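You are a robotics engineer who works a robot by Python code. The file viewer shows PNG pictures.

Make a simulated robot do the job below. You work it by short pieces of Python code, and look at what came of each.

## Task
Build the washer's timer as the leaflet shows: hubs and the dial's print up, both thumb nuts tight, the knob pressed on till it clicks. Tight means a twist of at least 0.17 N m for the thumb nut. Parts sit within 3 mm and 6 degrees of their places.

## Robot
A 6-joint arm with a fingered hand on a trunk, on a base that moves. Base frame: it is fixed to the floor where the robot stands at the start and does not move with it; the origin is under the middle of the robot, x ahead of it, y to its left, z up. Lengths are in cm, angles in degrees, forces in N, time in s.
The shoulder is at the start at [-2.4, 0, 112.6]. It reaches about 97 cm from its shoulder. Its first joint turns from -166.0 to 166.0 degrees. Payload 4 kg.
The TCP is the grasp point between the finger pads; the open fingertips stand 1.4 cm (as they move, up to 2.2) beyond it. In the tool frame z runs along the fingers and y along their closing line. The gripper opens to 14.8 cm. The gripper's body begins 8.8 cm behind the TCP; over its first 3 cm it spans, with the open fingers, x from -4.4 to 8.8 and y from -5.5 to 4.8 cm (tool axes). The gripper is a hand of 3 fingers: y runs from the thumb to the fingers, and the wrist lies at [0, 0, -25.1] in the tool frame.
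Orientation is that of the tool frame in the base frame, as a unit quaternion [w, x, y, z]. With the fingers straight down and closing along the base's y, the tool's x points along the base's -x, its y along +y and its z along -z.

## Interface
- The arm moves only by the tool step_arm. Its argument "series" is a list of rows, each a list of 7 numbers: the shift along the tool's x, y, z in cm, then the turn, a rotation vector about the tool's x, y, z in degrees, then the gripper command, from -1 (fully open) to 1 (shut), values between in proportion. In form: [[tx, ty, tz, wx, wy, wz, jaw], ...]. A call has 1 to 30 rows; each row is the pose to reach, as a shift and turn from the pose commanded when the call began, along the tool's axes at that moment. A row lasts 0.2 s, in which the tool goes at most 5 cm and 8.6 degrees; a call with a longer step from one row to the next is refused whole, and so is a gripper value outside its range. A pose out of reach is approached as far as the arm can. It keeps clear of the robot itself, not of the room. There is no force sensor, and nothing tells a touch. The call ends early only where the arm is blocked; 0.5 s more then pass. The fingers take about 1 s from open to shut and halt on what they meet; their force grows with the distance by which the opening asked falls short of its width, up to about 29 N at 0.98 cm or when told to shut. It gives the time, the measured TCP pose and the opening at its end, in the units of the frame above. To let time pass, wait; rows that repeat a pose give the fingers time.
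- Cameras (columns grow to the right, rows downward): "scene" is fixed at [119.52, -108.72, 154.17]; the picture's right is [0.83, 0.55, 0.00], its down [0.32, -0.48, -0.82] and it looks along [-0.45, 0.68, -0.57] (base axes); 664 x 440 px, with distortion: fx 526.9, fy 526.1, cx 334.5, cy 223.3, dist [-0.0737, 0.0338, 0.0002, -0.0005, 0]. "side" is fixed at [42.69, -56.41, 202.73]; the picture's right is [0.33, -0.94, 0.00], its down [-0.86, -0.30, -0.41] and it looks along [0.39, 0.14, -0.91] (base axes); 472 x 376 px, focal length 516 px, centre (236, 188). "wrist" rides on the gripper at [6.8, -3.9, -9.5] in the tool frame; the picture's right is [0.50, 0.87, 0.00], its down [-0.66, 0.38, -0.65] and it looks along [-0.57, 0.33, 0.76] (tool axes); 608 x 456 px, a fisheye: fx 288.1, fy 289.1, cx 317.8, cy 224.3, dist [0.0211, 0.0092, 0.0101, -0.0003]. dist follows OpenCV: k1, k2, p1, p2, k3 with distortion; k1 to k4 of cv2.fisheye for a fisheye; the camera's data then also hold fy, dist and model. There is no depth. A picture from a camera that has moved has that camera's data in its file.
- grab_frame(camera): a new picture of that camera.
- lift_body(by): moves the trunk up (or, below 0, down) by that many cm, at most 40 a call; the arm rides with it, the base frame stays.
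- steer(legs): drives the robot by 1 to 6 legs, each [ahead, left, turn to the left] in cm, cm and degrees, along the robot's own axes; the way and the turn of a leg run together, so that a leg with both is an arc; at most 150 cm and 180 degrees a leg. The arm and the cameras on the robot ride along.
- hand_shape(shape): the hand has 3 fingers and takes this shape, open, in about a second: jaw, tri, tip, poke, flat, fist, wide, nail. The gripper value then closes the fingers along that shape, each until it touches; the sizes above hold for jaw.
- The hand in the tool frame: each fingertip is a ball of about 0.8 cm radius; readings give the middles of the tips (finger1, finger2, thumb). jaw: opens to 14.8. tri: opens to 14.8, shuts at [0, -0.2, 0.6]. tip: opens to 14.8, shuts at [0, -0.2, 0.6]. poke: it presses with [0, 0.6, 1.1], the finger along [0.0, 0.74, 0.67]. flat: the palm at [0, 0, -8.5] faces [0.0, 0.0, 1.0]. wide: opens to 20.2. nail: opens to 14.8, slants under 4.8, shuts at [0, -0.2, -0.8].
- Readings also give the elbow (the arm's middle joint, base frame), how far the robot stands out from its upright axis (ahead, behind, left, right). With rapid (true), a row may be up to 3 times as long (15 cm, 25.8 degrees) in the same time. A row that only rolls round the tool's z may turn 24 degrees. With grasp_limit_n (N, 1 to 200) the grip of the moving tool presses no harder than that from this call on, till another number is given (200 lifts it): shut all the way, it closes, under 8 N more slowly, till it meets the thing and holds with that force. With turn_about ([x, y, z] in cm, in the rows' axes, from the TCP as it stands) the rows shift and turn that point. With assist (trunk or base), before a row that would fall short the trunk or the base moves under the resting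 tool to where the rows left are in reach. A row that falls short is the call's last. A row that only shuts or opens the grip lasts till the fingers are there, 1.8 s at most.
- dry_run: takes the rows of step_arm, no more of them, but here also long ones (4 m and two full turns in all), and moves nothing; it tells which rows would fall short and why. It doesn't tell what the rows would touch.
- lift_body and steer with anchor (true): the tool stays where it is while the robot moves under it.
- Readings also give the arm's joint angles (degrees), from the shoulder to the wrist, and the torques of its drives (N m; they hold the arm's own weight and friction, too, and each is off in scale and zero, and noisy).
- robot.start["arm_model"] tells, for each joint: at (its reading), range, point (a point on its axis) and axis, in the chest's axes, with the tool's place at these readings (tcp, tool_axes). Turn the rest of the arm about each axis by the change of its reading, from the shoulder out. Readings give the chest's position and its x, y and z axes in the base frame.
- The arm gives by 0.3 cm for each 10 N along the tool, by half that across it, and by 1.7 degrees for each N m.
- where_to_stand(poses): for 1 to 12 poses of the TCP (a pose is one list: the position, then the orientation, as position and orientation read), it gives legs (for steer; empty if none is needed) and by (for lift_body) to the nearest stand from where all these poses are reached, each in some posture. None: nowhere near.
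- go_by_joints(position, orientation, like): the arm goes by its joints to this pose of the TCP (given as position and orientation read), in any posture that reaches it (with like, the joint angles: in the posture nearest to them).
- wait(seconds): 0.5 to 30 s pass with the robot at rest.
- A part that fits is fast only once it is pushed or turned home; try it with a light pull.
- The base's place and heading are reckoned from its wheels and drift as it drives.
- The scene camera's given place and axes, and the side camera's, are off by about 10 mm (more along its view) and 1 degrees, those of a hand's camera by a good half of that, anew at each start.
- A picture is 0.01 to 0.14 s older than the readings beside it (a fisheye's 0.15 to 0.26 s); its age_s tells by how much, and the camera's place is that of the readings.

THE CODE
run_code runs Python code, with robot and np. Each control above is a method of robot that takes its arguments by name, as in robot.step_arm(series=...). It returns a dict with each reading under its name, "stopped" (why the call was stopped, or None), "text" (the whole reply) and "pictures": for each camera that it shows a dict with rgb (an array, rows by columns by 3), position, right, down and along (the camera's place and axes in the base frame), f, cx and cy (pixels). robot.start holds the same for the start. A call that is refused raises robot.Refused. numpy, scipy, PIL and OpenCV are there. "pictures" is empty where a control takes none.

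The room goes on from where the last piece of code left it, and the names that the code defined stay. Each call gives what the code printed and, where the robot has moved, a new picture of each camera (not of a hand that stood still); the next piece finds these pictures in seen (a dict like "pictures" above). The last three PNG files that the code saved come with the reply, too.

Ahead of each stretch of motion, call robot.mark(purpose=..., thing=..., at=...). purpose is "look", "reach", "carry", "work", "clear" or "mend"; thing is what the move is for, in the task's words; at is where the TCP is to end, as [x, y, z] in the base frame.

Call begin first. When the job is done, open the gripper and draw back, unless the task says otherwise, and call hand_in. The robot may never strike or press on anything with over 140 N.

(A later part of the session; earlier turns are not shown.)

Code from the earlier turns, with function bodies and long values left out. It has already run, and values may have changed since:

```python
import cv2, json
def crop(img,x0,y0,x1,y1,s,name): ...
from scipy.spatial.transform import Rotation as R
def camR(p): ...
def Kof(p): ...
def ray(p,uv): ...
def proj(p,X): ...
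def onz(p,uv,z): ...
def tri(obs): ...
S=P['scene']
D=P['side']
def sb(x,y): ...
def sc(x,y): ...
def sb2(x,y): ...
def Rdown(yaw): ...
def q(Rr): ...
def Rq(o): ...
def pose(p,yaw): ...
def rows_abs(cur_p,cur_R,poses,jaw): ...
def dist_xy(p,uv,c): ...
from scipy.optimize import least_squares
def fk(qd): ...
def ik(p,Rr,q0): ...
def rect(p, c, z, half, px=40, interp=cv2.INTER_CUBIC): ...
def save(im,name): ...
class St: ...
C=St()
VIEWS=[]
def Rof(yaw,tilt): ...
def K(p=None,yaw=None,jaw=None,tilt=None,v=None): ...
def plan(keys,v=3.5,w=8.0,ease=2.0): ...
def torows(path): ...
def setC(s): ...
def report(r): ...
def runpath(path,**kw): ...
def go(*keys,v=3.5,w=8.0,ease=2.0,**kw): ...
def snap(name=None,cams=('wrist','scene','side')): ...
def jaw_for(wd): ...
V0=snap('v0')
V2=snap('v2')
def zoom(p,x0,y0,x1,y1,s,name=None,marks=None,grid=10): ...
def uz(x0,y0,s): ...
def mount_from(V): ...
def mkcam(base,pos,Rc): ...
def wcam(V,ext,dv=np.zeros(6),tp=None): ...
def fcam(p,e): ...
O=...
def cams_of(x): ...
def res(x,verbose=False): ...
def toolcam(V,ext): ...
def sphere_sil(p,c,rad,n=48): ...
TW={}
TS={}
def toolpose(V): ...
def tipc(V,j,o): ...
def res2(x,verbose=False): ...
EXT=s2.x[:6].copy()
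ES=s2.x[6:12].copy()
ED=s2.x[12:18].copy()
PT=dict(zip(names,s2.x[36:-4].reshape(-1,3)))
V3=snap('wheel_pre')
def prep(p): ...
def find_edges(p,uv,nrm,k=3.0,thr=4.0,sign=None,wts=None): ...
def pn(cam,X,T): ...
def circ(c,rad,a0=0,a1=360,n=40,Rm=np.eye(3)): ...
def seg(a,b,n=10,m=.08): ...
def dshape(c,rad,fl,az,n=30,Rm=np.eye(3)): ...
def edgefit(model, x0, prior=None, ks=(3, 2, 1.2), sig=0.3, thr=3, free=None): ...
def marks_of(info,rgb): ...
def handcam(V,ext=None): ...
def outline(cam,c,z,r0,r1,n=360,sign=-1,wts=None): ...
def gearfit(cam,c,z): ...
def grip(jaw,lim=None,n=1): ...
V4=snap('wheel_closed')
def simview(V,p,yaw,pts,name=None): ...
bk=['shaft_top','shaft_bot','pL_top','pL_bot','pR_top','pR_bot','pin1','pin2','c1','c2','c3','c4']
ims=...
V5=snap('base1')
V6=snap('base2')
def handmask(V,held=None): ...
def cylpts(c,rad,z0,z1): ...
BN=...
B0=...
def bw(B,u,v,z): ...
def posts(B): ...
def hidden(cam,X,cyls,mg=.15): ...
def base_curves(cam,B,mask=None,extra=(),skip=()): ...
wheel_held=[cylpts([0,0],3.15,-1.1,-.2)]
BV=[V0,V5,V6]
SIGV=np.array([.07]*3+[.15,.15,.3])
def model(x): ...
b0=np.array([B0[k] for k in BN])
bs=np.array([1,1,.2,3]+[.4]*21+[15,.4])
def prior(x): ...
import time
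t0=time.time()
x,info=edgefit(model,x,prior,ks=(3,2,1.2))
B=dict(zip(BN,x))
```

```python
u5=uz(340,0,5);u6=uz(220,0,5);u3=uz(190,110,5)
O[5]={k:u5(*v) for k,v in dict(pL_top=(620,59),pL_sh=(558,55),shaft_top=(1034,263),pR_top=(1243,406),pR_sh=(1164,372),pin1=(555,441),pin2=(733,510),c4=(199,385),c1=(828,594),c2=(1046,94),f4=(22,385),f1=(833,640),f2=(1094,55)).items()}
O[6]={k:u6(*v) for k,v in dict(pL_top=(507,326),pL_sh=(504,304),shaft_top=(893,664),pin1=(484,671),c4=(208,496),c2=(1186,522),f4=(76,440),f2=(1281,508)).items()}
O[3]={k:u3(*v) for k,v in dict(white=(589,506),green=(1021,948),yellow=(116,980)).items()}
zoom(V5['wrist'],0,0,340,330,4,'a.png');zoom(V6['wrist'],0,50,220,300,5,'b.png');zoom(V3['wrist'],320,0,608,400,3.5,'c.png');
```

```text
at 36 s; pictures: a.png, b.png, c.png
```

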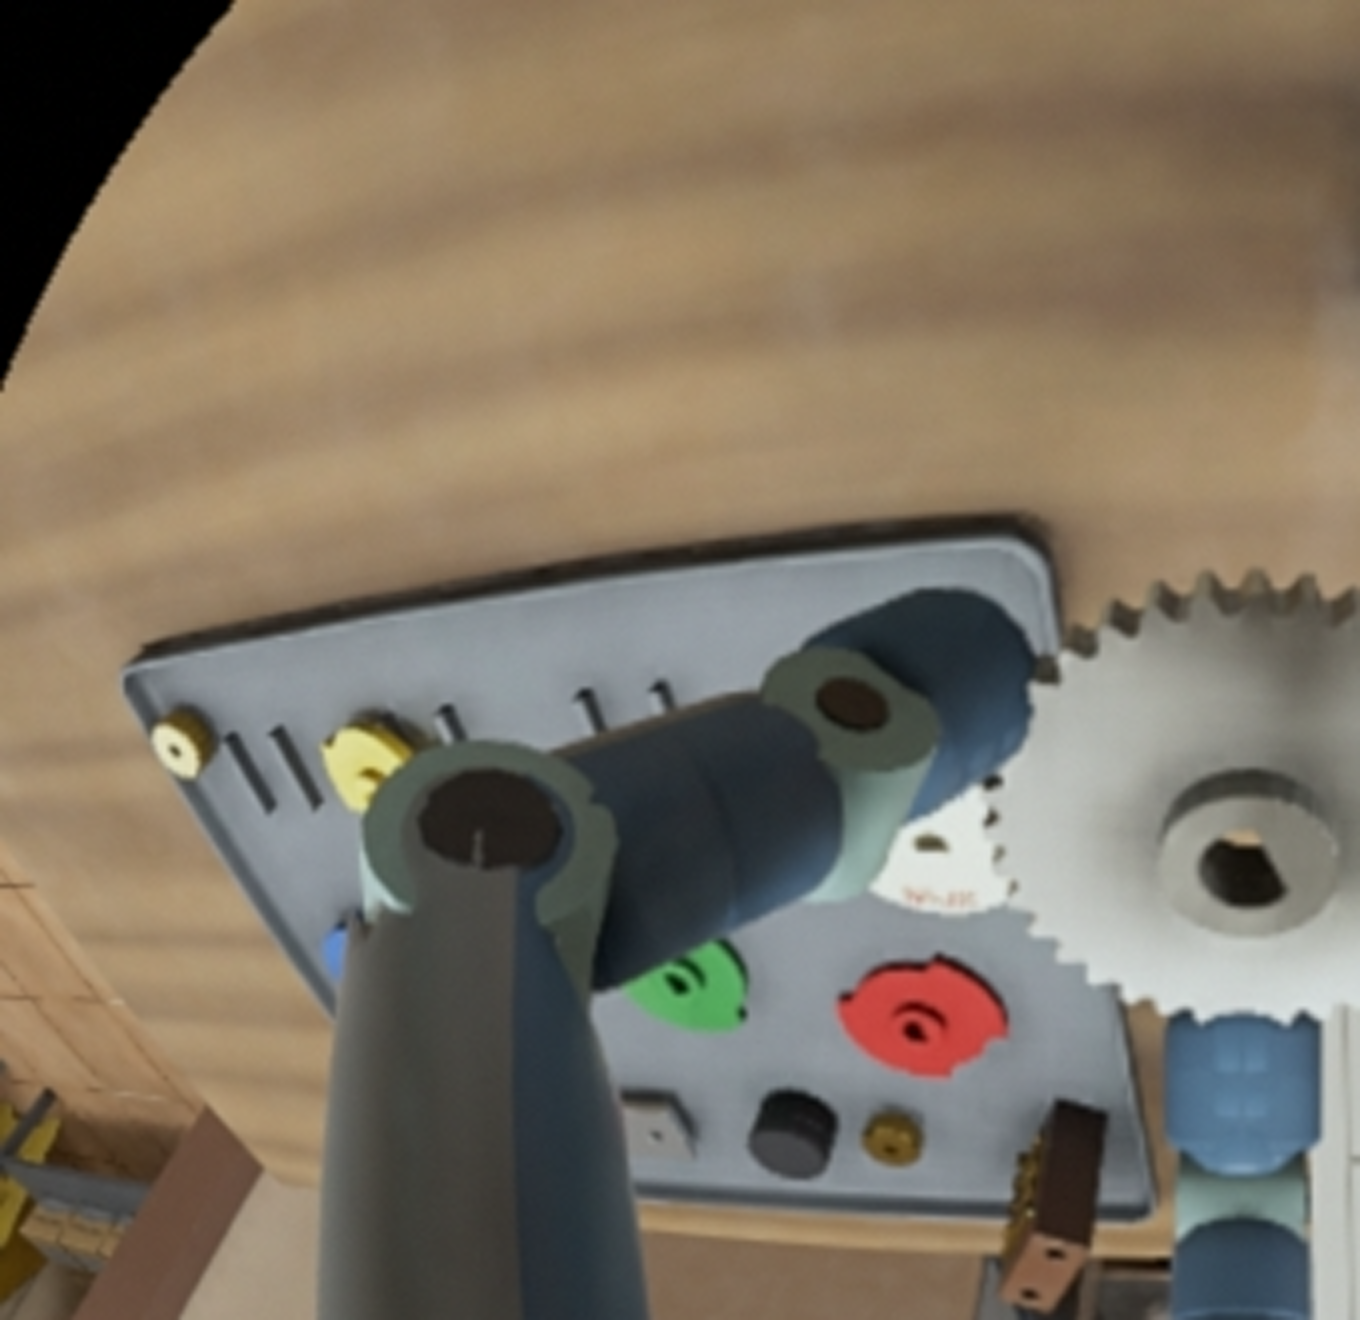

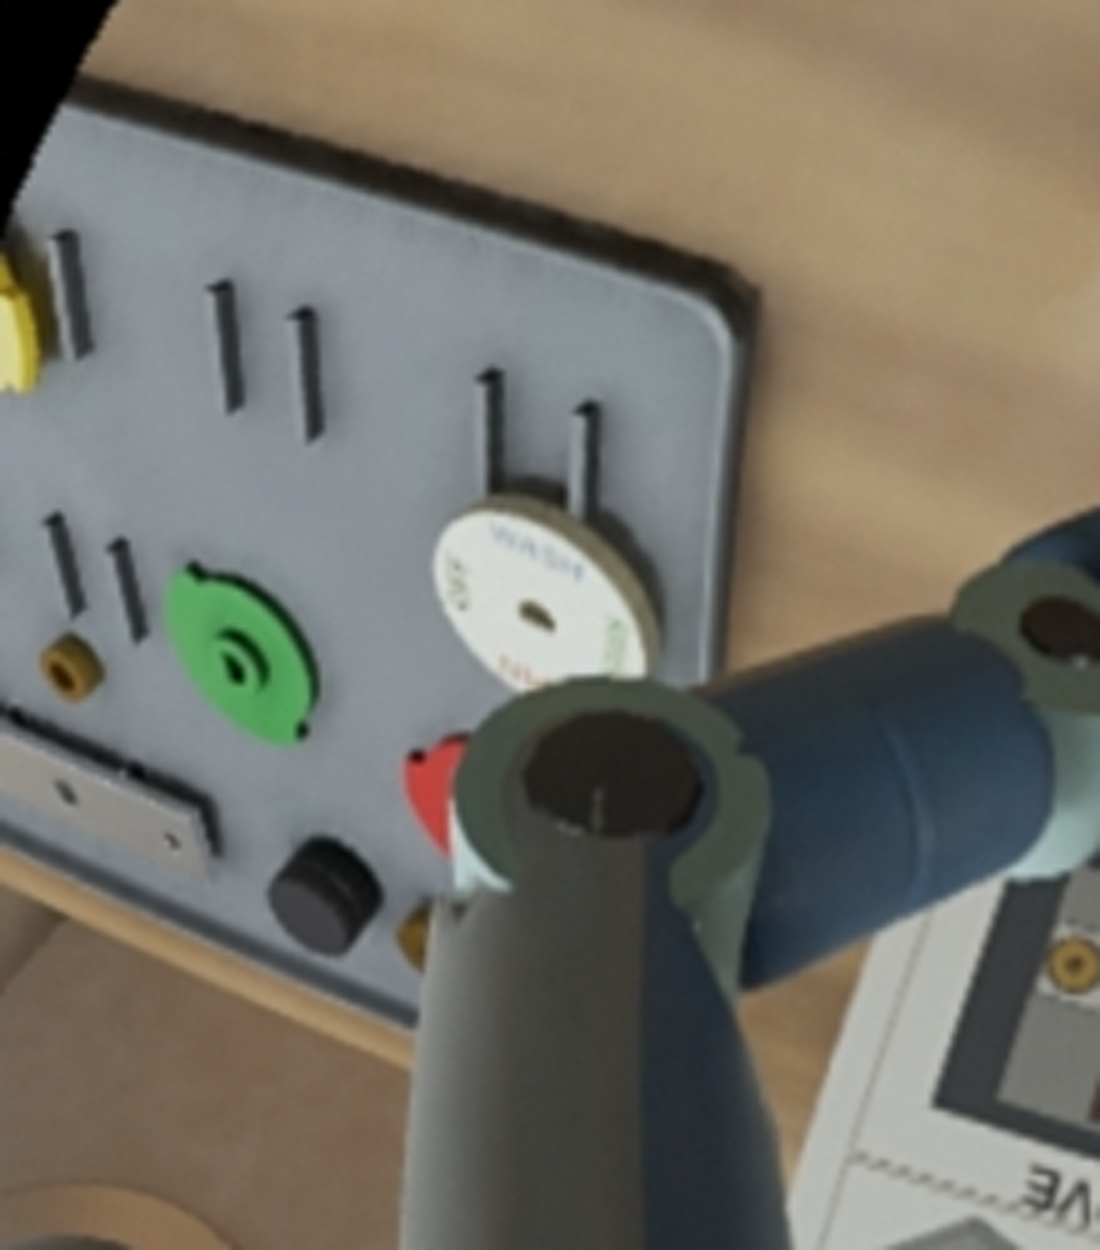

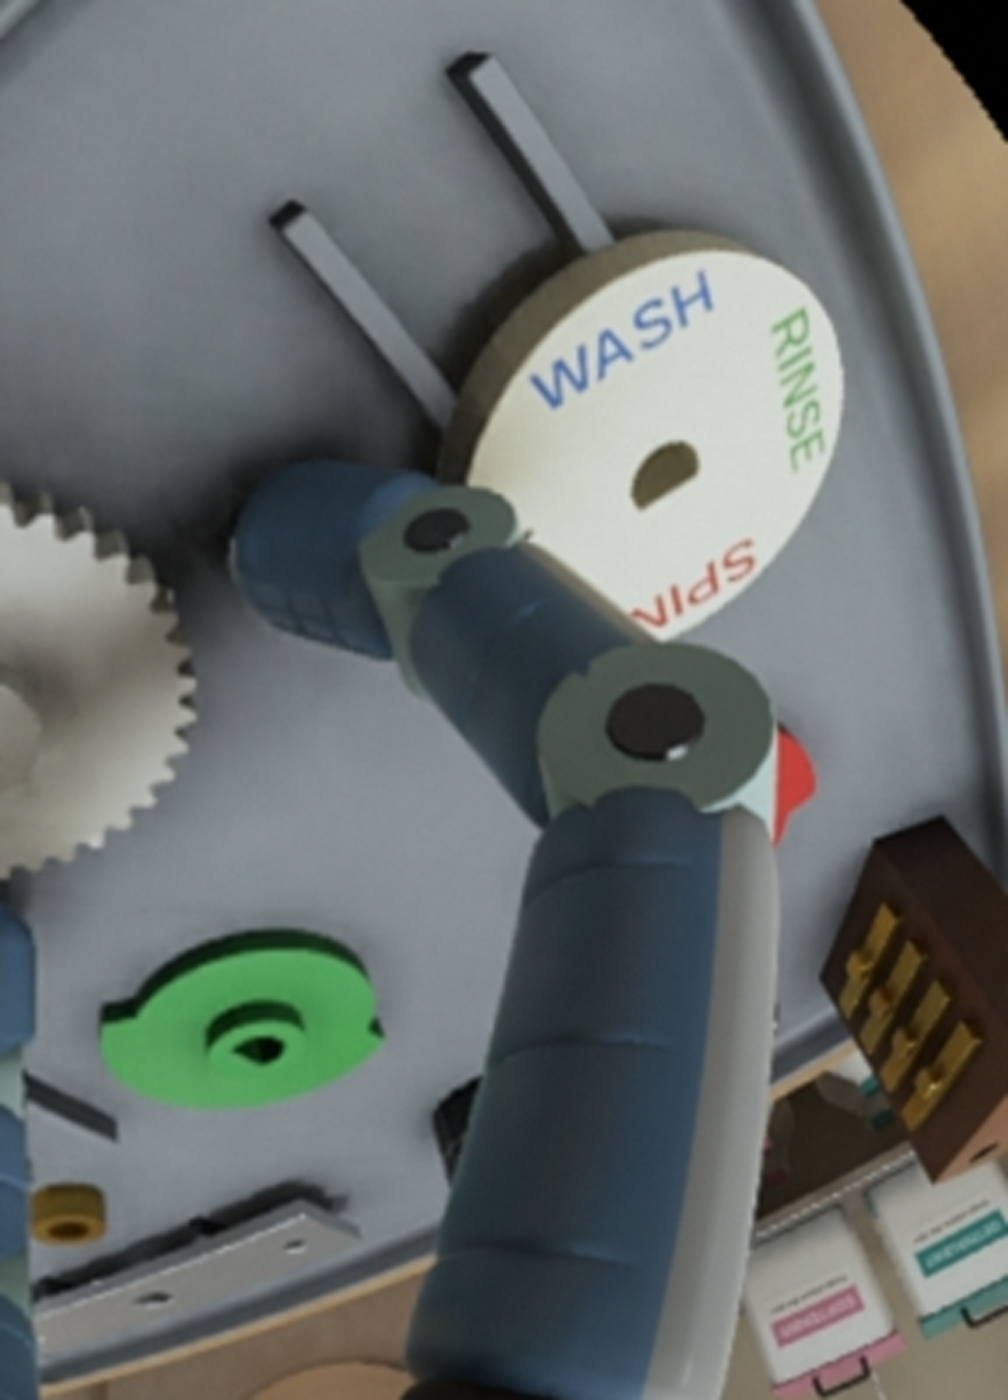

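```python
ua=uz(0,0,4);ub=uz(0,50,5);uc=uz(320,0,3.5)
O[5].update({k:ua(*v) for k,v in dict(nut1=(174,750),dial=(932,843),green=(679,984),red=(913,1031),nut2=(889,1148),br2=(656,1135),swB=(1054,1253),swA=(1030,1294),knob=(786,1148)).items()})
O[6].update({k:ub(*v) for k,v in dict(dial=(537,617),green=(233,668),spacer=(62,677),br_c=(65,793),br2=(172,841)).items()})
O[3].update({k:uc(*v) for k,v in dict(dial=(664,472),spacer=(68,1229),br_c=(153,1300),br2=(294,1246),swA=(985,1153)).items()})
for c in O:
    for k in ('rib1','rib2'): O[c].pop(k,None)
WV=[0,1,2,3,5,6]
def BA(sigv=np.array([.07]*3+[.15,.15,.2]),verbose=True,WV=WV):
    names=sorted({k for o in O.values() for k in o});nv=len(WV);TP={i:toolpose(VIEWS[i]) for i in WV}
    def cams(x):
        cs={i:wcam(VIEWS[i],x[:6],x[22+6*j:28+6*j],TP[i]) for j,i in enumerate(WV)};cs['S']=fcam(S,x[6:12]);cs['D']=fcam(D,x[12:18]);return cs
    x0=np.r_[EXT,ES,ED,np.zeros(4+6*nv)];cs=cams(x0);n0=len(x0)
    X0=np.array([tri([(cs[c],O[c][k]) for c in O if k in O[c]])[0] for k in names])
    idx={c:[names.index(k) for k in O[c]] for c in O};UV={c:np.array(list(O[c].values())) for c in O}
    def f(x,verbose=False):
        cs=cams(x);X=x[n0:].reshape(-1,3);out=[];o=x[18:22]
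        for c in O:
            e=proj(cs[c],X[idx[c]])-UV[c];out.append(e.ravel()/.4)
            if verbose: print(c,{k:v.round(1).tolist() for k,v in zip(O[c],e) if np.abs(v).max()>.6})
        tc=toolcam(VIEWS[0],x[:6])
        out.append(((proj(tc,[tipc(VIEWS[i],j,o) for i,j in TW])-np.array(list(TW.values())))/1.2).ravel())
        for (i,j),uv in TS.items():
            p,Rt=TP[i];dv=x[22+6*i:28+6*i]
            out.append((proj(cs['S'],p+dv[:3]+(R.from_rotvec(dv[3:],degrees=True)*Rt).apply(tipc(VIEWS[i],j,o)))-uv)/.8)
        out+=[x[:3]/.4,x[3:6]/.5,x[6:9]/3,x[9:12]/1.5,x[12:15]/3,x[15:18]/1.5,o/.12,(x[22:n0].reshape(-1,6)/sigv).ravel()]
        return np.concatenate(out)
    s=least_squares(f,np.r_[x0,X0.ravel()],loss='soft_l1',max_nfev=30);f(s.x,verbose);sd=np.sqrt(np.diag(np.linalg.inv(s.jac.T@s.jac)))
    print('ext',s.x[:6].round(2),sd[:6].round(2),'cost',s.cost);print(s.x[6:22].round(2))
    for j,i in enumerate(WV):
        dv=s.x[22+6*j:28+6*j];V=VIEWS[i];print(i,'dv',dv.round(2),'vs cmd',(TP[i][0]+dv[:3]-V['p']).round(2),(R.from_rotvec(dv[3:],degrees=True)*TP[i][1]*V['R'].inv()).as_rotvec(degrees=True).round(2))
    return s.x,dict(zip(names,s.x[n0:].reshape(-1,3)))
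t0=time.time();xb,PTn=BA();print(time.time()-t0)
for k in PTn: print(k,PTn[k].round(2))
```

```text
1 {}
2 {'knob': [-0.2, -1.0]}
0 {}
S {}
D {'pL_sh': [0.1, -0.6], 'pR_top': [0.8, -0.1], 'pR_sh': [0.5, -0.7], 'c2': [-0.0, 0.7], 'c3': [-0.7, -0.3], 'f2': [-0.2, -0.8]}
5 {'green': [-0.7, -0.4], 'knob': [0.1, 1.2]}
6 {}
3 {}
ext [ 0.05  0.53  0.05  0.11 -0.52  0.09] [0.05 0.05 0.14 0.12 0.12 0.16] cost 71.44994555124688
[ 6.11 -0.73  0.21  0.23  0.16  2.62  5.07 -3.08  0.59  0.02  0.38  2.04
  0.27 -0.   -0.03  0.06]
0 dv [ 0.03  0.06  0.15 -0.04 -0.1  -0.18] vs cmd [ 0.09 -0.01  0.08] [-0.04 -0.1  -0.24]
1 dv [ 0.09 -0.15  0.02  0.   -0.01  1.03] vs cmd [ 0.06 -0.08  0.1 ] [-0.25 -0.17  1.06]
2 dv [-0.02 -0.1  -0.01  0.    0.05  0.36] vs cmd [ 0.01  0.07 -0.07] [ 0.06 -0.19  0.16]
3 dv [ 0.    0.03 -0.11 -0.05 -0.1  -0.05] vs cmd [-0.05  0.06  0.01] [-0.2 -0.  -0.1]
5 dv [-0.01 -0.01  0.    0.11  0.25 -0.  ] vs cmd [-0.17 -0.23  0.15] [ 0.05  0.23 -0.1 ]
6 dv [-0.12  0.09 -0.02 -0.   -0.02 -0.46] vs cmd [-0.2   0.    0.16] [ 0.17 -0.21 -0.73]
9.15455174446106
blue [ 67.52 -12.55  89.92]
br1 [ 58.68 -12.89  89.48]
br2 [ 59.49 -22.47  89.41]
br_c [ 59.08 -17.66  89.39]
c1 [ 88.28 -62.26  91.27]
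c2 [ 97.79 -63.49  91.37]
c3 [ 99.58 -51.56  91.18]
c4 [ 90.   -50.09  91.18]
dial [ 74.63 -36.61  89.35]
f1 [ 86.8  -64.38  89.04]
f2 [ 99.12 -66.12  89.18]
f3 [101.51 -49.48  89.12]
f4 [ 89.28 -47.56  89.21]
green [ 68.17 -26.45  89.2 ]
knob [ 60.25 -28.7   90.12]
leaf [ 75.3  -47.15  87.85]
nut1 [77.99 -8.57 89.61]
nut2 [ 60.25 -32.66  89.5 ]
pL_bot [ 95.67 -52.23  91.3 ]
pL_sh [ 95.57 -52.21  97.34]
pL_top [ 95.59 -52.21  98.9 ]
pR_bot [ 94.26 -61.8   91.31]
pR_sh [ 94.2  -61.8   97.48]
pR_top [ 94.22 -61.8   98.97]
pin1 [ 90.54 -54.69  94.13]
pin1b [ 90.63 -54.79  91.37]
pin2 [ 90.08 -57.87  94.13]
pin2b [ 90.15 -57.99  91.41]
red [ 66.61 -34.73  89.22]
shaft_bot [ 94.89 -57.04  91.33]
shaft_top [ 94.85 -56.93  99.99]
spacer [ 64.23 -18.7   89.09]
swA [ 58.34 -38.38  94.02]
swB [ 61.35 -39.58  94.05]
white [ 77.62 -27.78  90.01]
yellow [ 76.09 -17.74  89.86]
at 36 s; pictures: none, as the robot has not moved
```

```python
g=robot.grab_frame(camera='wrist');Wn=g['pictures']['wrist'];print(g['text']);print(Wn['age_s'],V6['wrist']['age_s'],Wn['position'],V6['wrist']['position'],Wn['right'],V6['wrist']['right'])
def flow(a,b,pts,win=21):
    ga=cv2.cvtColor(a['rgb'],cv2.COLOR_RGB2GRAY);gb=cv2.cvtColor(b['rgb'],cv2.COLOR_RGB2GRAY)
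    p=np.array(pts,np.float32).reshape(-1,1,2);q_,st,_=cv2.calcOpticalFlowPyrLK(ga,gb,p,None,winSize=(win,win),maxLevel=2);return (q_-p).reshape(-1,2)
print(flow(V6['wrist'],Wn,[O[6][k] for k in O[6]]+[(311,217)]).round(2).tolist())
print(flow(seen['wrist'],Wn,[O[6][k] for k in O[6]]+[(311,217)]).round(2).tolist())
```

```text
taken
0.226 0.226 [ 97.7  -50.59 112.98] [ 97.7  -50.59 112.98] [ 4.962e-01 -8.682e-01 -8.000e-04] [ 4.962e-01 -8.682e-01 -8.000e-04]
[[0.019999999552965164, 0.09000000357627869], [0.029999999329447746, -0.0], [-0.05000000074505806, -0.029999999329447746], [-0.03999999910593033, 0.07000000029802322], [-0.2800000011920929, 0.009999999776482582], [0.23000000417232513, -0.0], [4.010000228881836, -6.929999828338623], [-2.6500000953674316, -3.4200000762939453], [-0.009999999776482582, -0.0], [0.029999999329447746, 0.0], [0.019999999552965164, 0.07999999821186066], [0.05000000074505806, -0.0], [0.0, -0.03999999910593033], [-0.019999999552965164, -0.009999999776482582]]
[[0.009999999776482582, 0.05999999865889549], [0.019999999552965164, -0.0], [-0.029999999329447746, -0.019999999552965164], [-0.029999999329447746, 0.05000000074505806], [-0.1899999976158142, 0.0], [0.1599999964237213, 0.0], [0.28999999165534973, -0.75], [-1.0800000429153442, -1.1799999475479126], [-0.009999999776482582, -0.009999999776482582], [0.029999999329447746, 0.009999999776482582], [0.009999999776482582, 0.05999999865889549], [0.03999999910593033, 0.0], [0.0, -0.029999999329447746], [-0.019999999552965164, -0.009999999776482582]]
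at 36 s; pictures: none, as the robot has not moved
```

```python
C.last=robot.wait(seconds=0.5);report(C.last)
V7=snap('base2_rest');Wn=V7['wrist']
print(flow(V6['wrist'],Wn,[O[6][k] for k in O[6]]+[(311,217)]).round(2).tolist())
print(flow(V6['scene'],V7['scene'],[(360,258),(374,272),(365,165),(355,105),(605,345)],11).round(2).tolist())
print((R.from_matrix(camR(Wn).T)*R.from_matrix(camR(V6['wrist']).T).inv()).as_rotvec(degrees=True),Wn['position']-V6['wrist']['position'])
```

```text
t 36.9 cmd [ 91.  -54.3 103.3] -180.0 err [-0.09  0.    0.23] [ 0.11 -0.11 -0.46] w 5.18 q [51.1, 22.8, 0.0, 95.0, 7.0, 57.8, -52.8] stopped None {}
[[-2.8299999237060547, -0.07000000029802322], [-2.859999895095825, -0.23000000417232513], [-2.2899999618530273, 0.6700000166893005], [-2.6500000953674316, 0.14000000059604645], [-2.7100000381469727, -0.11999999731779099], [-2.009999990463257, 0.3199999928474426], [-2.3499999046325684, -0.6299999952316284], [-2.690000057220459, -0.8100000023841858], [-2.7100000381469727, -0.5], [-2.700000047683716, -0.5899999737739563], [-2.759999990463257, -0.6899999976158142], [-2.5799999237060547, -0.5699999928474426], [-2.7300000190734863, -0.6899999976158142], [0.029999999329447746, -0.009999999776482582]]
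[[0.019999999552965164, -0.15000000596046448], [-0.03999999910593033, -0.10000000149011612], [2.5299999713897705, 0.07000000029802322], [0.1599999964237213, -0.1899999976158142], [0.029999999329447746, -0.009999999776482582]]
[-0.07466419 -0.00140834 -0.08577021] [-0.01  0.02  0.01]
at 37 s; pictures: scene, wrist, side
```

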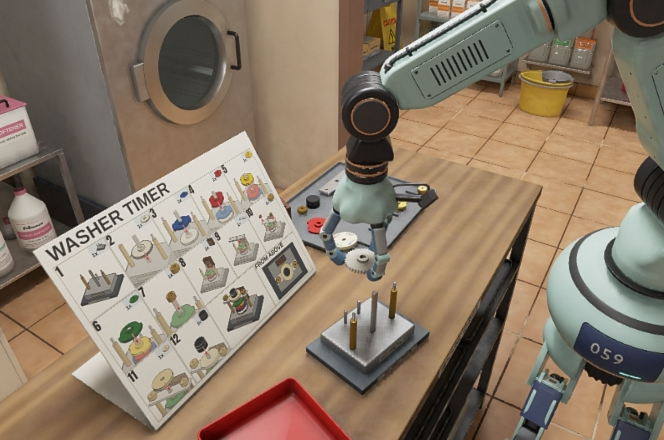

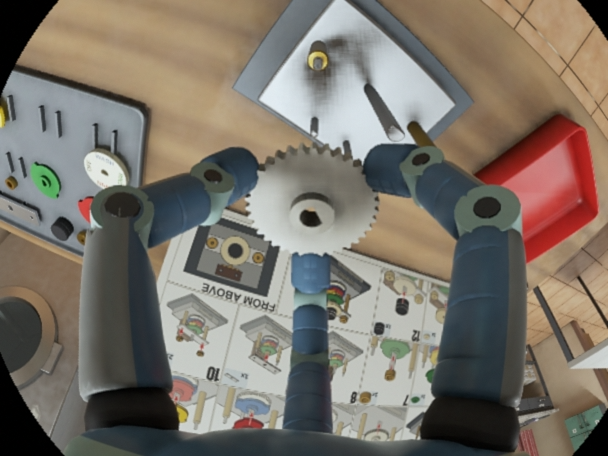

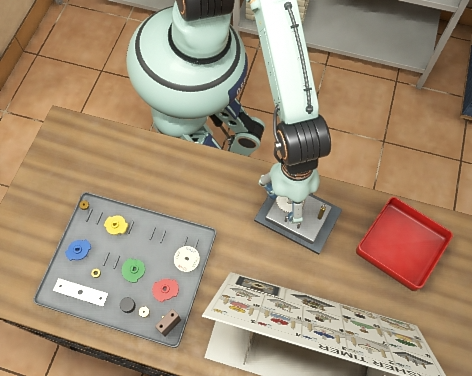

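```python
fl_=flow(V6['wrist'],V7['wrist'],[O[6][k] for k in O[6]]);O[7]={k:tuple(np.array(O[6][k])+d) for k,d in zip(O[6],fl_)};O.pop(6)
pts3=[O[3][k] for k in O[3] if k!='white'];fl_=flow(V3['wrist'],V4['wrist'],pts3);print(fl_.round(1).tolist())
O[4]={k:tuple(np.array(O[3][k])+d) for k,d in zip([k for k in O[3] if k!='white'],fl_)};O.pop(3)
WV=[0,1,2,4,5,7]
rest=[.07]*3+[.15,.15,.2];lag=[.13]*3+[.25,.25,.7]
xb,PT=BA(np.array([rest,lag,lag,rest,lag,rest]),WV=WV)
EXT=xb[:6].copy();ES=xb[6:12].copy();ED=xb[12:18].copy()
for j,i in enumerate(WV): VIEWS[i]['dv']=xb[22+6*j:28+6*j].copy()
print({k:PT[k].round(2).tolist() for k in PT})
def edgefit(model,x0,prior=None,ks=(3,2,1.2),sig=.3,thr=3,free=None,nfev=8):
    x=np.array(x0,float);free=list(range(len(x))) if free is None else list(free)
    for k in ks:
        E=[];M=model(x)
        for cam,X,T,o in M:
            uv,n=pn(cam,X,T);e,ok,b=find_edges(cam,uv,n,k,o.get('thr',thr),o.get('sign'),o.get('wts'))
            if o.get('vis') is not None: ok&=o['vis'](cam,X,uv)
            E.append((e,n,ok,o.get('w',1)))
        grp={}
        for i,m in enumerate(M): grp.setdefault(id(m[0]),[]).append(i)
        G=[(g,np.concatenate([E[i][0] for i in g]),np.concatenate([E[i][1] for i in g]),np.concatenate([E[i][2] for i in g]),np.concatenate([np.full(len(E[i][0]),E[i][3]) for i in g])) for g in grp.values()]
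        def f(z):
            xx=x.copy();xx[free]=z;M=model(xx)
            out=[(((np.atleast_2d(proj(M[g[0]][0],np.concatenate([M[i][1] for i in g])))-e)*n).sum(1)*w/sig)[ok] for g,e,n,ok,w in G]
            return np.concatenate(out),(prior(xx) if prior else np.zeros(0))
        z=x[free].copy()
        for it in range(3):
            r0,p0=f(z);J=np.zeros((len(r0)+len(p0),len(z)))
            for j in range(len(z)):
                zz=z.copy();zz[j]+=1e-4;a,b=f(zz);J[:,j]=(np.r_[a,b]-np.r_[r0,p0])/1e-4
            dz=np.zeros(len(z));c=max(1,k/1.2)
            for it2 in range(12):
                rr=np.r_[r0,p0]+J@dz;w=np.r_[1/(1+(rr[:len(r0)]/c)**2),np.ones(len(p0))]
                H=J.T@(J*w[:,None])+1e-9*np.eye(len(z));dz=dz-np.linalg.solve(H,J.T@(w*rr))
            z+=dz
            if np.abs(J@dz).max()<.5: break
        x[free]=z
    return x,dict(E=E,sd=np.sqrt(np.diag(np.linalg.inv(H))),rms=np.median(abs(rr[:len(r0)]))*sig,n=len(r0),M=model(x))
V7['mask']=V6['mask'];BV=[V0,V5,V7]
B0.update(x=PT['shaft_top'][0],y=PT['shaft_top'][1],z=PT['shaft_bot'][2],al=-8.1,ph=6.1,sh=7.6,h=8.68,az=-12,pv=4.84,qv=1.61,uf=3.85,vl=6.1,vr=-6.1,pr=.5)
b0=np.array([B0[k] for k in BN]);SIGV=np.array([rest,lag,rest])
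for V in BV: V['tp']=toolpose(V);prep(V['wrist'])
def model(x):
    B=dict(zip(BN,x));n=len(BN);out=[]
    for i,V in enumerate(BV): out+=base_curves(wcam(V,EXT,x[n+6+6*i:n+12+6*i],V['tp']),B,V['mask'])
    out+=base_curves(fcam(S,x[n:n+6]),B)
    return out
x=np.r_[b0,ES,V0['dv'],V5['dv'],V7['dv']];t0=time.time()
x,info=edgefit(model,x,prior,ks=(2.5,1.8,1.2));print(time.time()-t0,info['rms'],info['n'])
B=dict(zip(BN,x));print({k:(round(float(B[k]),3),round(float(s_),3)) for k,s_ in zip(BN,info['sd'])});print(x[len(BN):].reshape(-1,6).round(2))
zoom(V5['wrist'],340,0,608,150,5,'a.png',marks_of(info,V5['wrist']['rgb']))
zoom(V7['wrist'],220,0,490,170,5,'b.png',marks_of(info,V7['wrist']['rgb']));
```

```text
[[0.699999988079071, 1.7000000476837158], [-0.0, 2.0], [1.7000000476837158, 1.899999976158142], [0.4000000059604645, 1.2999999523162842], [0.4000000059604645, 1.2999999523162842], [0.800000011920929, 1.0], [1.2999999523162842, 0.699999988079071]]
1 {}
2 {'knob': [-0.2, -1.0]}
0 {}
S {}
D {'shaft_top': [0.3, 0.6], 'pL_sh': [0.1, -0.6], 'pR_top': [0.8, -0.0], 'pR_sh': [0.5, -0.7], 'c2': [0.1, 0.7], 'c3': [-0.7, -0.4], 'f2': [-0.3, -0.7]}
5 {'shaft_top': [0.7, 0.0], 'green': [-0.7, -0.5], 'knob': [0.2, 1.1]}
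7 {'f2': [0.2, 0.9]}
4 {}
ext [ 0.01  0.53  0.09  0.05 -0.46  0.11] [0.05 0.05 0.14 0.13 0.13 0.16] cost 64.97870543724676
[ 5.89 -0.28 -0.11  0.27  0.13  2.65  5.43 -3.18 -0.01  0.13  0.41  2.11
  0.24 -0.01 -0.04  0.06]
0 dv [ 0.03  0.03  0.11 -0.06 -0.11 -0.12] vs cmd [ 0.09 -0.04  0.04] [-0.06 -0.11 -0.18]
1 dv [ 0.15 -0.2   0.03  0.07  0.04  1.12] vs cmd [ 0.11 -0.13  0.11] [-0.17 -0.12  1.16]
2 dv [ 0.05 -0.16  0.03  0.11  0.05  0.45] vs cmd [ 0.08  0.01 -0.03] [ 0.16 -0.19  0.25]
4 dv [-0.04 -0.   -0.03 -0.06 -0.1  -0.03] vs cmd [ 0.05  0.02 -0.04] [-0.21  0.1  -0.08]
5 dv [ 0.    0.02 -0.    0.26  0.26  0.03] vs cmd [-0.16 -0.21  0.15] [ 0.2   0.24 -0.07]
7 dv [-0.05  0.04 -0.07 -0.09 -0.01  0.  ] vs cmd [-0.14 -0.03  0.13] [-0.01 -0.19 -0.37]
{'blue': [67.63, -12.69, 90.03], 'br1': [58.85, -13.02, 89.58], 'br2': [59.67, -22.57, 89.52], 'br_c': [59.26, -17.78, 89.5], 'c1': [88.31, -62.09, 91.36], 'c2': [97.76, -63.32, 91.47], 'c3': [99.53, -51.46, 91.3], 'c4': [90.01, -50.0, 91.29], 'dial': [74.73, -36.6, 89.46], 'f1': [86.84, -64.19, 89.15], 'f2': [99.07, -65.89, 89.27], 'f3': [101.45, -49.38, 89.25], 'f4': [89.29, -47.5, 89.29], 'green': [68.3, -26.52, 89.32], 'knob': [60.43, -28.76, 90.23], 'leaf': [75.39, -47.13, 87.9], 'nut1': [78.04, -8.71, 89.72], 'nut2': [60.44, -32.7, 89.61], 'pL_bot': [95.64, -52.12, 91.4], 'pL_sh': [95.54, -52.1, 97.42], 'pL_top': [95.56, -52.11, 98.96], 'pR_bot': [94.25, -61.63, 91.4], 'pR_sh': [94.18, -61.63, 97.53], 'pR_top': [94.2, -61.63, 99.02], 'pin1': [90.55, -54.58, 94.22], 'pin1b': [90.64, -54.67, 91.47], 'pin2': [90.09, -57.73, 94.21], 'pin2b': [90.16, -57.85, 91.5], 'red': [66.76, -34.75, 89.33], 'shaft_bot': [94.87, -56.9, 91.43], 'shaft_top': [94.83, -56.82, 100.04], 'spacer': [64.37, -18.8, 89.19], 'swA': [58.55, -38.4,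 94.09], 'swB': [61.54, -39.58, 94.12], 'white': [77.69, -27.83, 90.1], 'yellow': [76.16, -17.83, 89.94]}
3.7768747806549072 0.11545740871489545 1184
{'x': (94.868, 0.054), 'y': (-56.885, 0.068), 'z': (91.288, 0.085), 'al': (-8.005, 0.124), 'uf': (3.79, 0.014), 'ub': (-5.828, 0.019), 'vl': (6.094, 0.019), 'vr': (-6.114, 0.021), 'zf': (-2.113, 0.016), 'fuf': (5.434, 0.021), 'fub': (-6.926, 0.024), 'fvl': (8.481, 0.026), 'fvr': (-8.494, 0.03), 'pu': (-0.012, 0.008), 'pv': (4.843, 0.015), 'pr': (0.517, 0.003), 'ph': (6.181, 0.022), 'sr': (0.244, 0.004), 'sh': (7.573, 0.038), 'qu': (-4.631, 0.016), 'qv': (1.639, 0.011), 'qr': (0.274, 0.005), 'qh': (2.359, 0.035), 'r': (0.489, 0.006), 'fl': (0.188, 0.01), 'az': (-7.71, 0.715), 'h': (8.652, 0.028)}
[[ 5.83 -0.51  0.13  0.27 -0.05  2.68]
 [ 0.01 -0.06  0.06  0.15 -0.05 -0.07]
 [-0.01  0.02 -0.04  0.12  0.3   0.06]
 [-0.01  0.06 -0.04 -0.18  0.12  0.09]]
at 37 s; pictures: a.png, b.png
```

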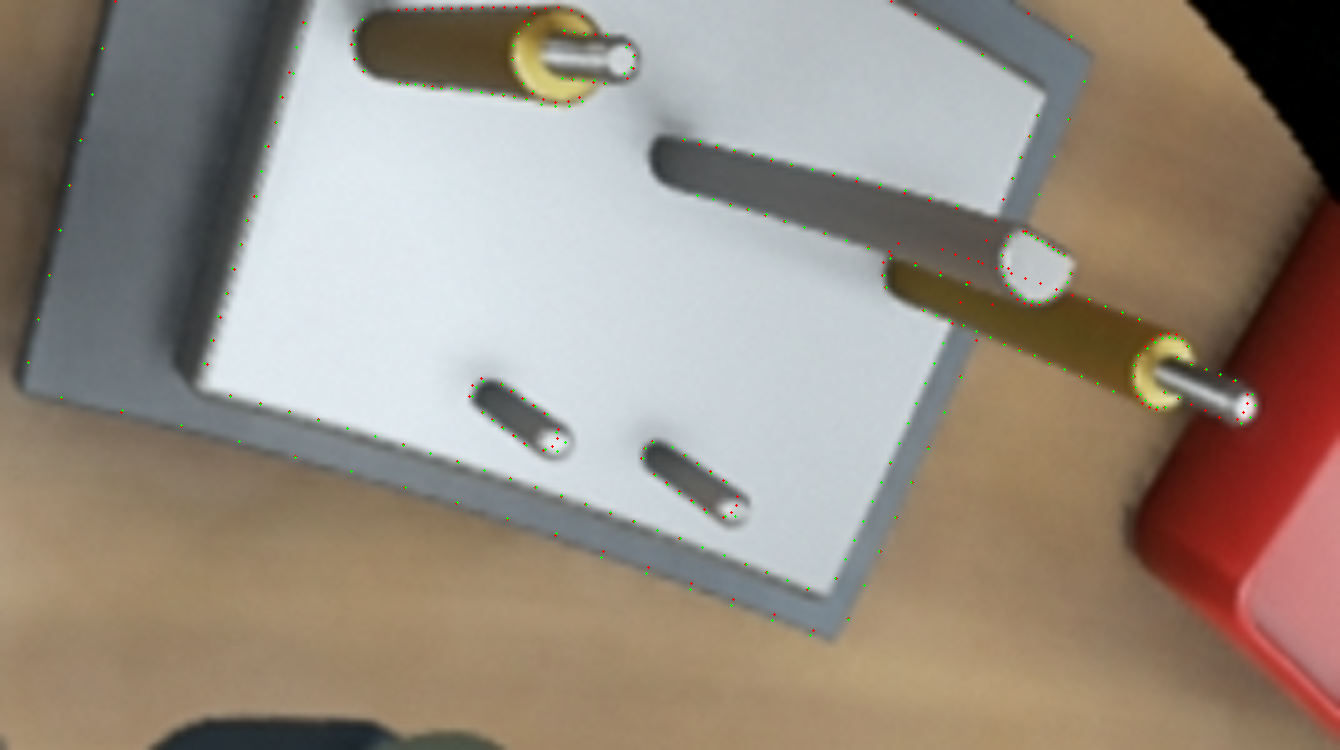

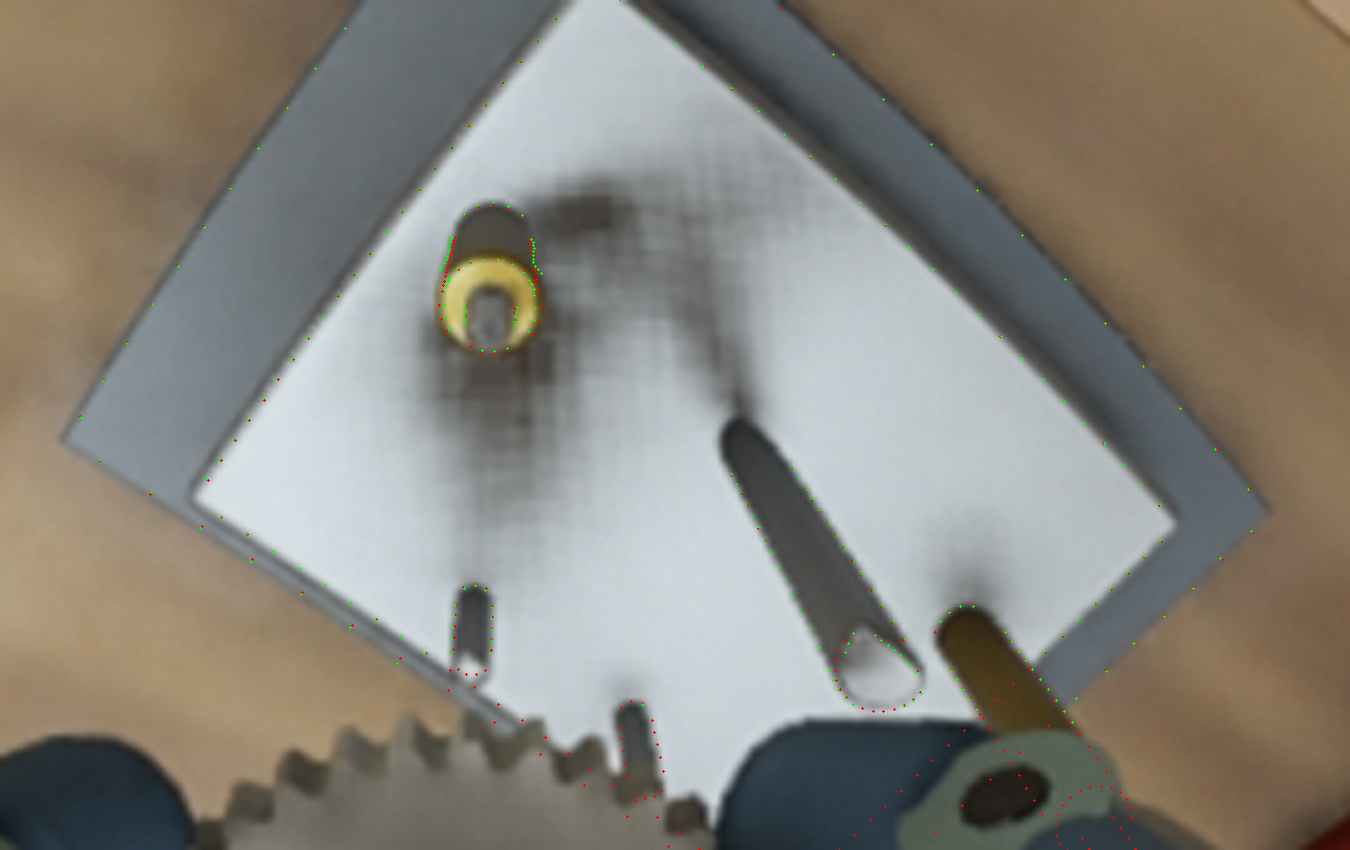

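```python
BM=dict(B);ES2=x[len(BN):len(BN)+6].copy()
def pose_R(az,tx,ty): return (R.from_rotvec([tx,ty,0],degrees=True)*R.from_euler('z',az,degrees=True)).as_matrix()
def maskvis(mask): return lambda cam,X,uv: mask[np.clip(uv[:,1].astype(int),0,455),np.clip(uv[:,0].astype(int),0,607)]==0
WN=['Rm','hw','ph','hr','hh','r','fl','th'];Wd0=np.array([2.79,2.5,2.,.95,.4,.52,.25,.6])
def hub_curves(cam,c,Rm,hr,hh,r,fl,o,hub=True):
    out=[];top=c+Rm@[0,0,hh];d=Rm.T@(cam['position']-c);ca=np.degrees(np.arctan2(d[1],d[0]))
    if hub:
        out.append((cam,*circ(top,hr,0,360,40,Rm),dict(o,w=.7)));out.append((cam,*circ(c,hr,ca-55,ca+55,10,Rm),dict(o,w=.5)))
    for XT in dshape(top,r,fl,0,32,Rm): out.append((cam,*XT,dict(o)))
    return out
def wheel_curves(cam,ps,d,mask=None):
    c=np.array(ps[:3]);Rm=pose_R(*ps[3:6]);Rr,hw,ph,hr,hh,r,fl,th=d;o=dict(vis=maskvis(mask)) if mask is not None else {}
    out=[]
    for sg in (1,-1):
        t=np.radians(ph+10*np.arange(36)+sg*hw);er=np.c_[np.cos(t),np.sin(t),0*t];et=np.c_[-np.sin(t),np.cos(t),0*t]
        out.append((cam,c+Rr*er@Rm.T,(et*.5-sg*er*.866)@Rm.T,dict(o,w=.7)))
    return out+hub_curves(cam,c,Rm,hr,hh,r,fl,o)
c2=wcam(V2,EXT,V2['dv']);h7=handcam(V7);h5=handcam(V5);h4=handcam(V4)
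m7=handmask(V7);g2=gearfit(c2,PT['white'],89.7);g7=gearfit(h7,[0,0],-.3);print(g2,g7)
def model(x):
    d=x[:8];return wheel_curves(c2,[*x[8:10],89.7,x[10],0,0],d)+wheel_curves(h7,x[11:17],d,m7)+wheel_curves(h5,x[11:17],d,m7)
x=np.r_[Wd0,g2[0],g2[3]-102,g7[0],-.3,g7[3]+148,0,0]
x,info=edgefit(model,x,lambda x:(x[:8]-Wd0)/np.array([.1,1,3,.1,.1,.1,.1,.1]),ks=(2,1.5,1.2));print(x.round(3),info['sd'].round(3),info['rms'])
WD=x[:8].copy();WP=x[11:17].copy()
zoom(V7['wrist'],240,140,385,262,9,'a.png',marks_of(info,V7['wrist']['rgb']))
zoom(V2['wrist'],262,62,365,160,10,'b.png',marks_of(info,V2['wrist']['rgb']));
```

```text
(array([ 77.682, -27.867]), np.float64(2.797), np.float64(0.108), np.float64(-1.69), array([-0.006, -0.   ])) (array([0.044, 0.161]), np.float64(2.81), np.float64(0.108), np.float64(-2.27), array([ 0.011, -0.001]))
[ 2.79200e+00  2.51900e+00  2.76800e+00  9.36000e-01  4.90000e-01
  5.07000e-01  2.60000e-01  6.00000e-01  7.76750e+01 -2.78670e+01
 -1.04469e+02 -2.20000e-02  1.36000e-01 -2.28000e-01  1.45031e+02
  4.90000e-02 -4.07000e-01] [0.065 0.765 0.787 0.003 0.006 0.002 0.003 0.1   0.003 0.003 0.789 0.019
 0.01  0.027 0.787 0.169 0.173] 0.09348444725797977
at 37 s; pictures: a.png, b.png
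```

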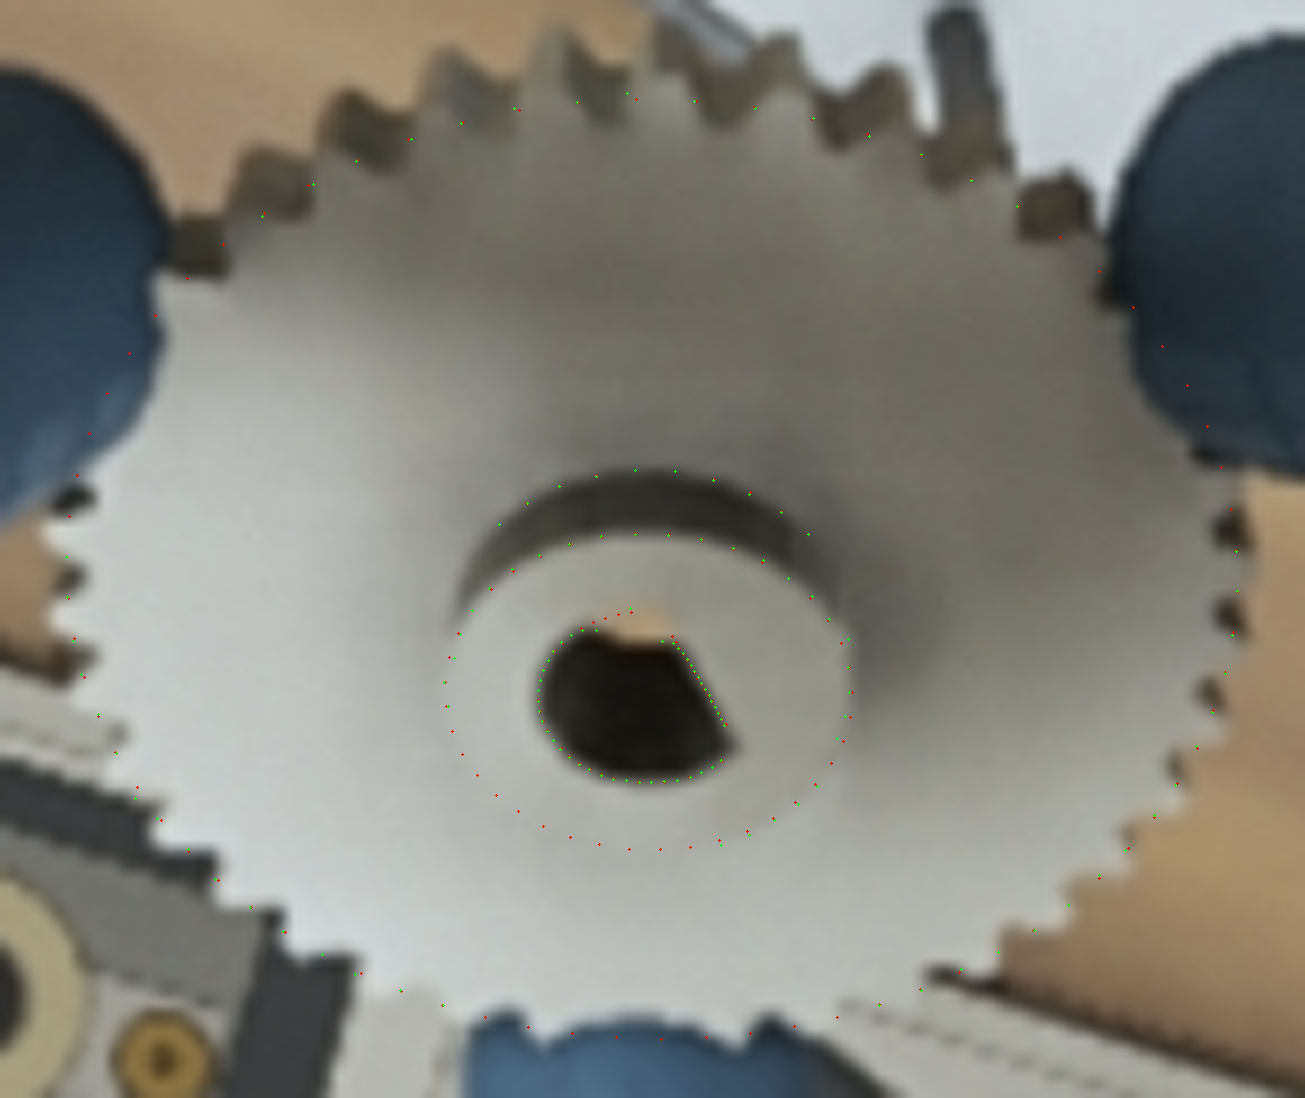

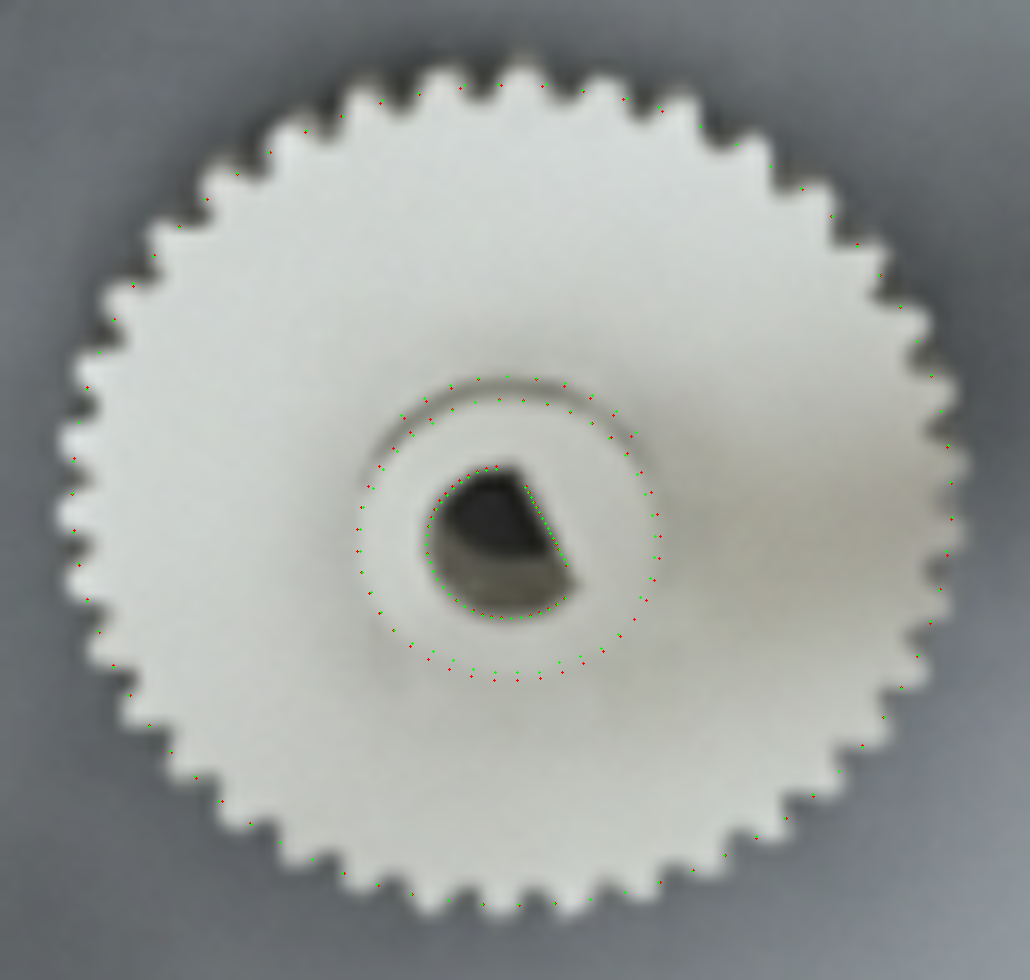

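```python
def Rz(a): return R.from_euler('z',a,degrees=True)
def rest_snap(name):
    C.last=robot.wait(seconds=0.5);report(C.last);V=snap(name);V['tp']=toolpose(V);prep(V['wrist']);prep(V['scene']);return V
yaw=BM['al']-WP[3]+.3
tgt=np.array([BM['x'],BM['y'],0])-Rz(yaw).apply([WP[0],WP[1],0])-np.array([-.08,0,0]);tgt[2]=BM['z']+BM['h']+.83+.4-.12
print(tgt,yaw)
go(K([tgt[0]-.3,tgt[1]+.2,102.6],yaw-2),K(tgt,yaw,v=1.0),v=2.5)
V8=rest_snap('wheel_hover')
zoom(V8['wrist'],180,0,450,270,5,'a.png');zoom(V8['scene'],335,240,415,350,11,'b.png');
```

```text
[ 94.86601968 -56.77451708 101.05050048] -152.73556741421365
t 38.6 cmd [ 94.87 -56.77 101.05] -152.7 err [ 0.02 -0.08  0.13] [-0.2  -0.17 -0.3 ] w 5.18 q [45.8, 22.6, 0.0, 98.9, 7.1, 53.5, -75.3] stopped None {}
t 39.1 cmd [ 94.87 -56.77 101.05] -152.7 err [ 0.03 -0.06  0.12] [-0.2  -0.17 -0.3 ] w 5.23 q [45.8, 22.6, 0.0, 98.9, 7.1, 53.5, -75.2] stopped None {}
at 39 s; pictures: scene, wrist, side, a.png, b.png
```

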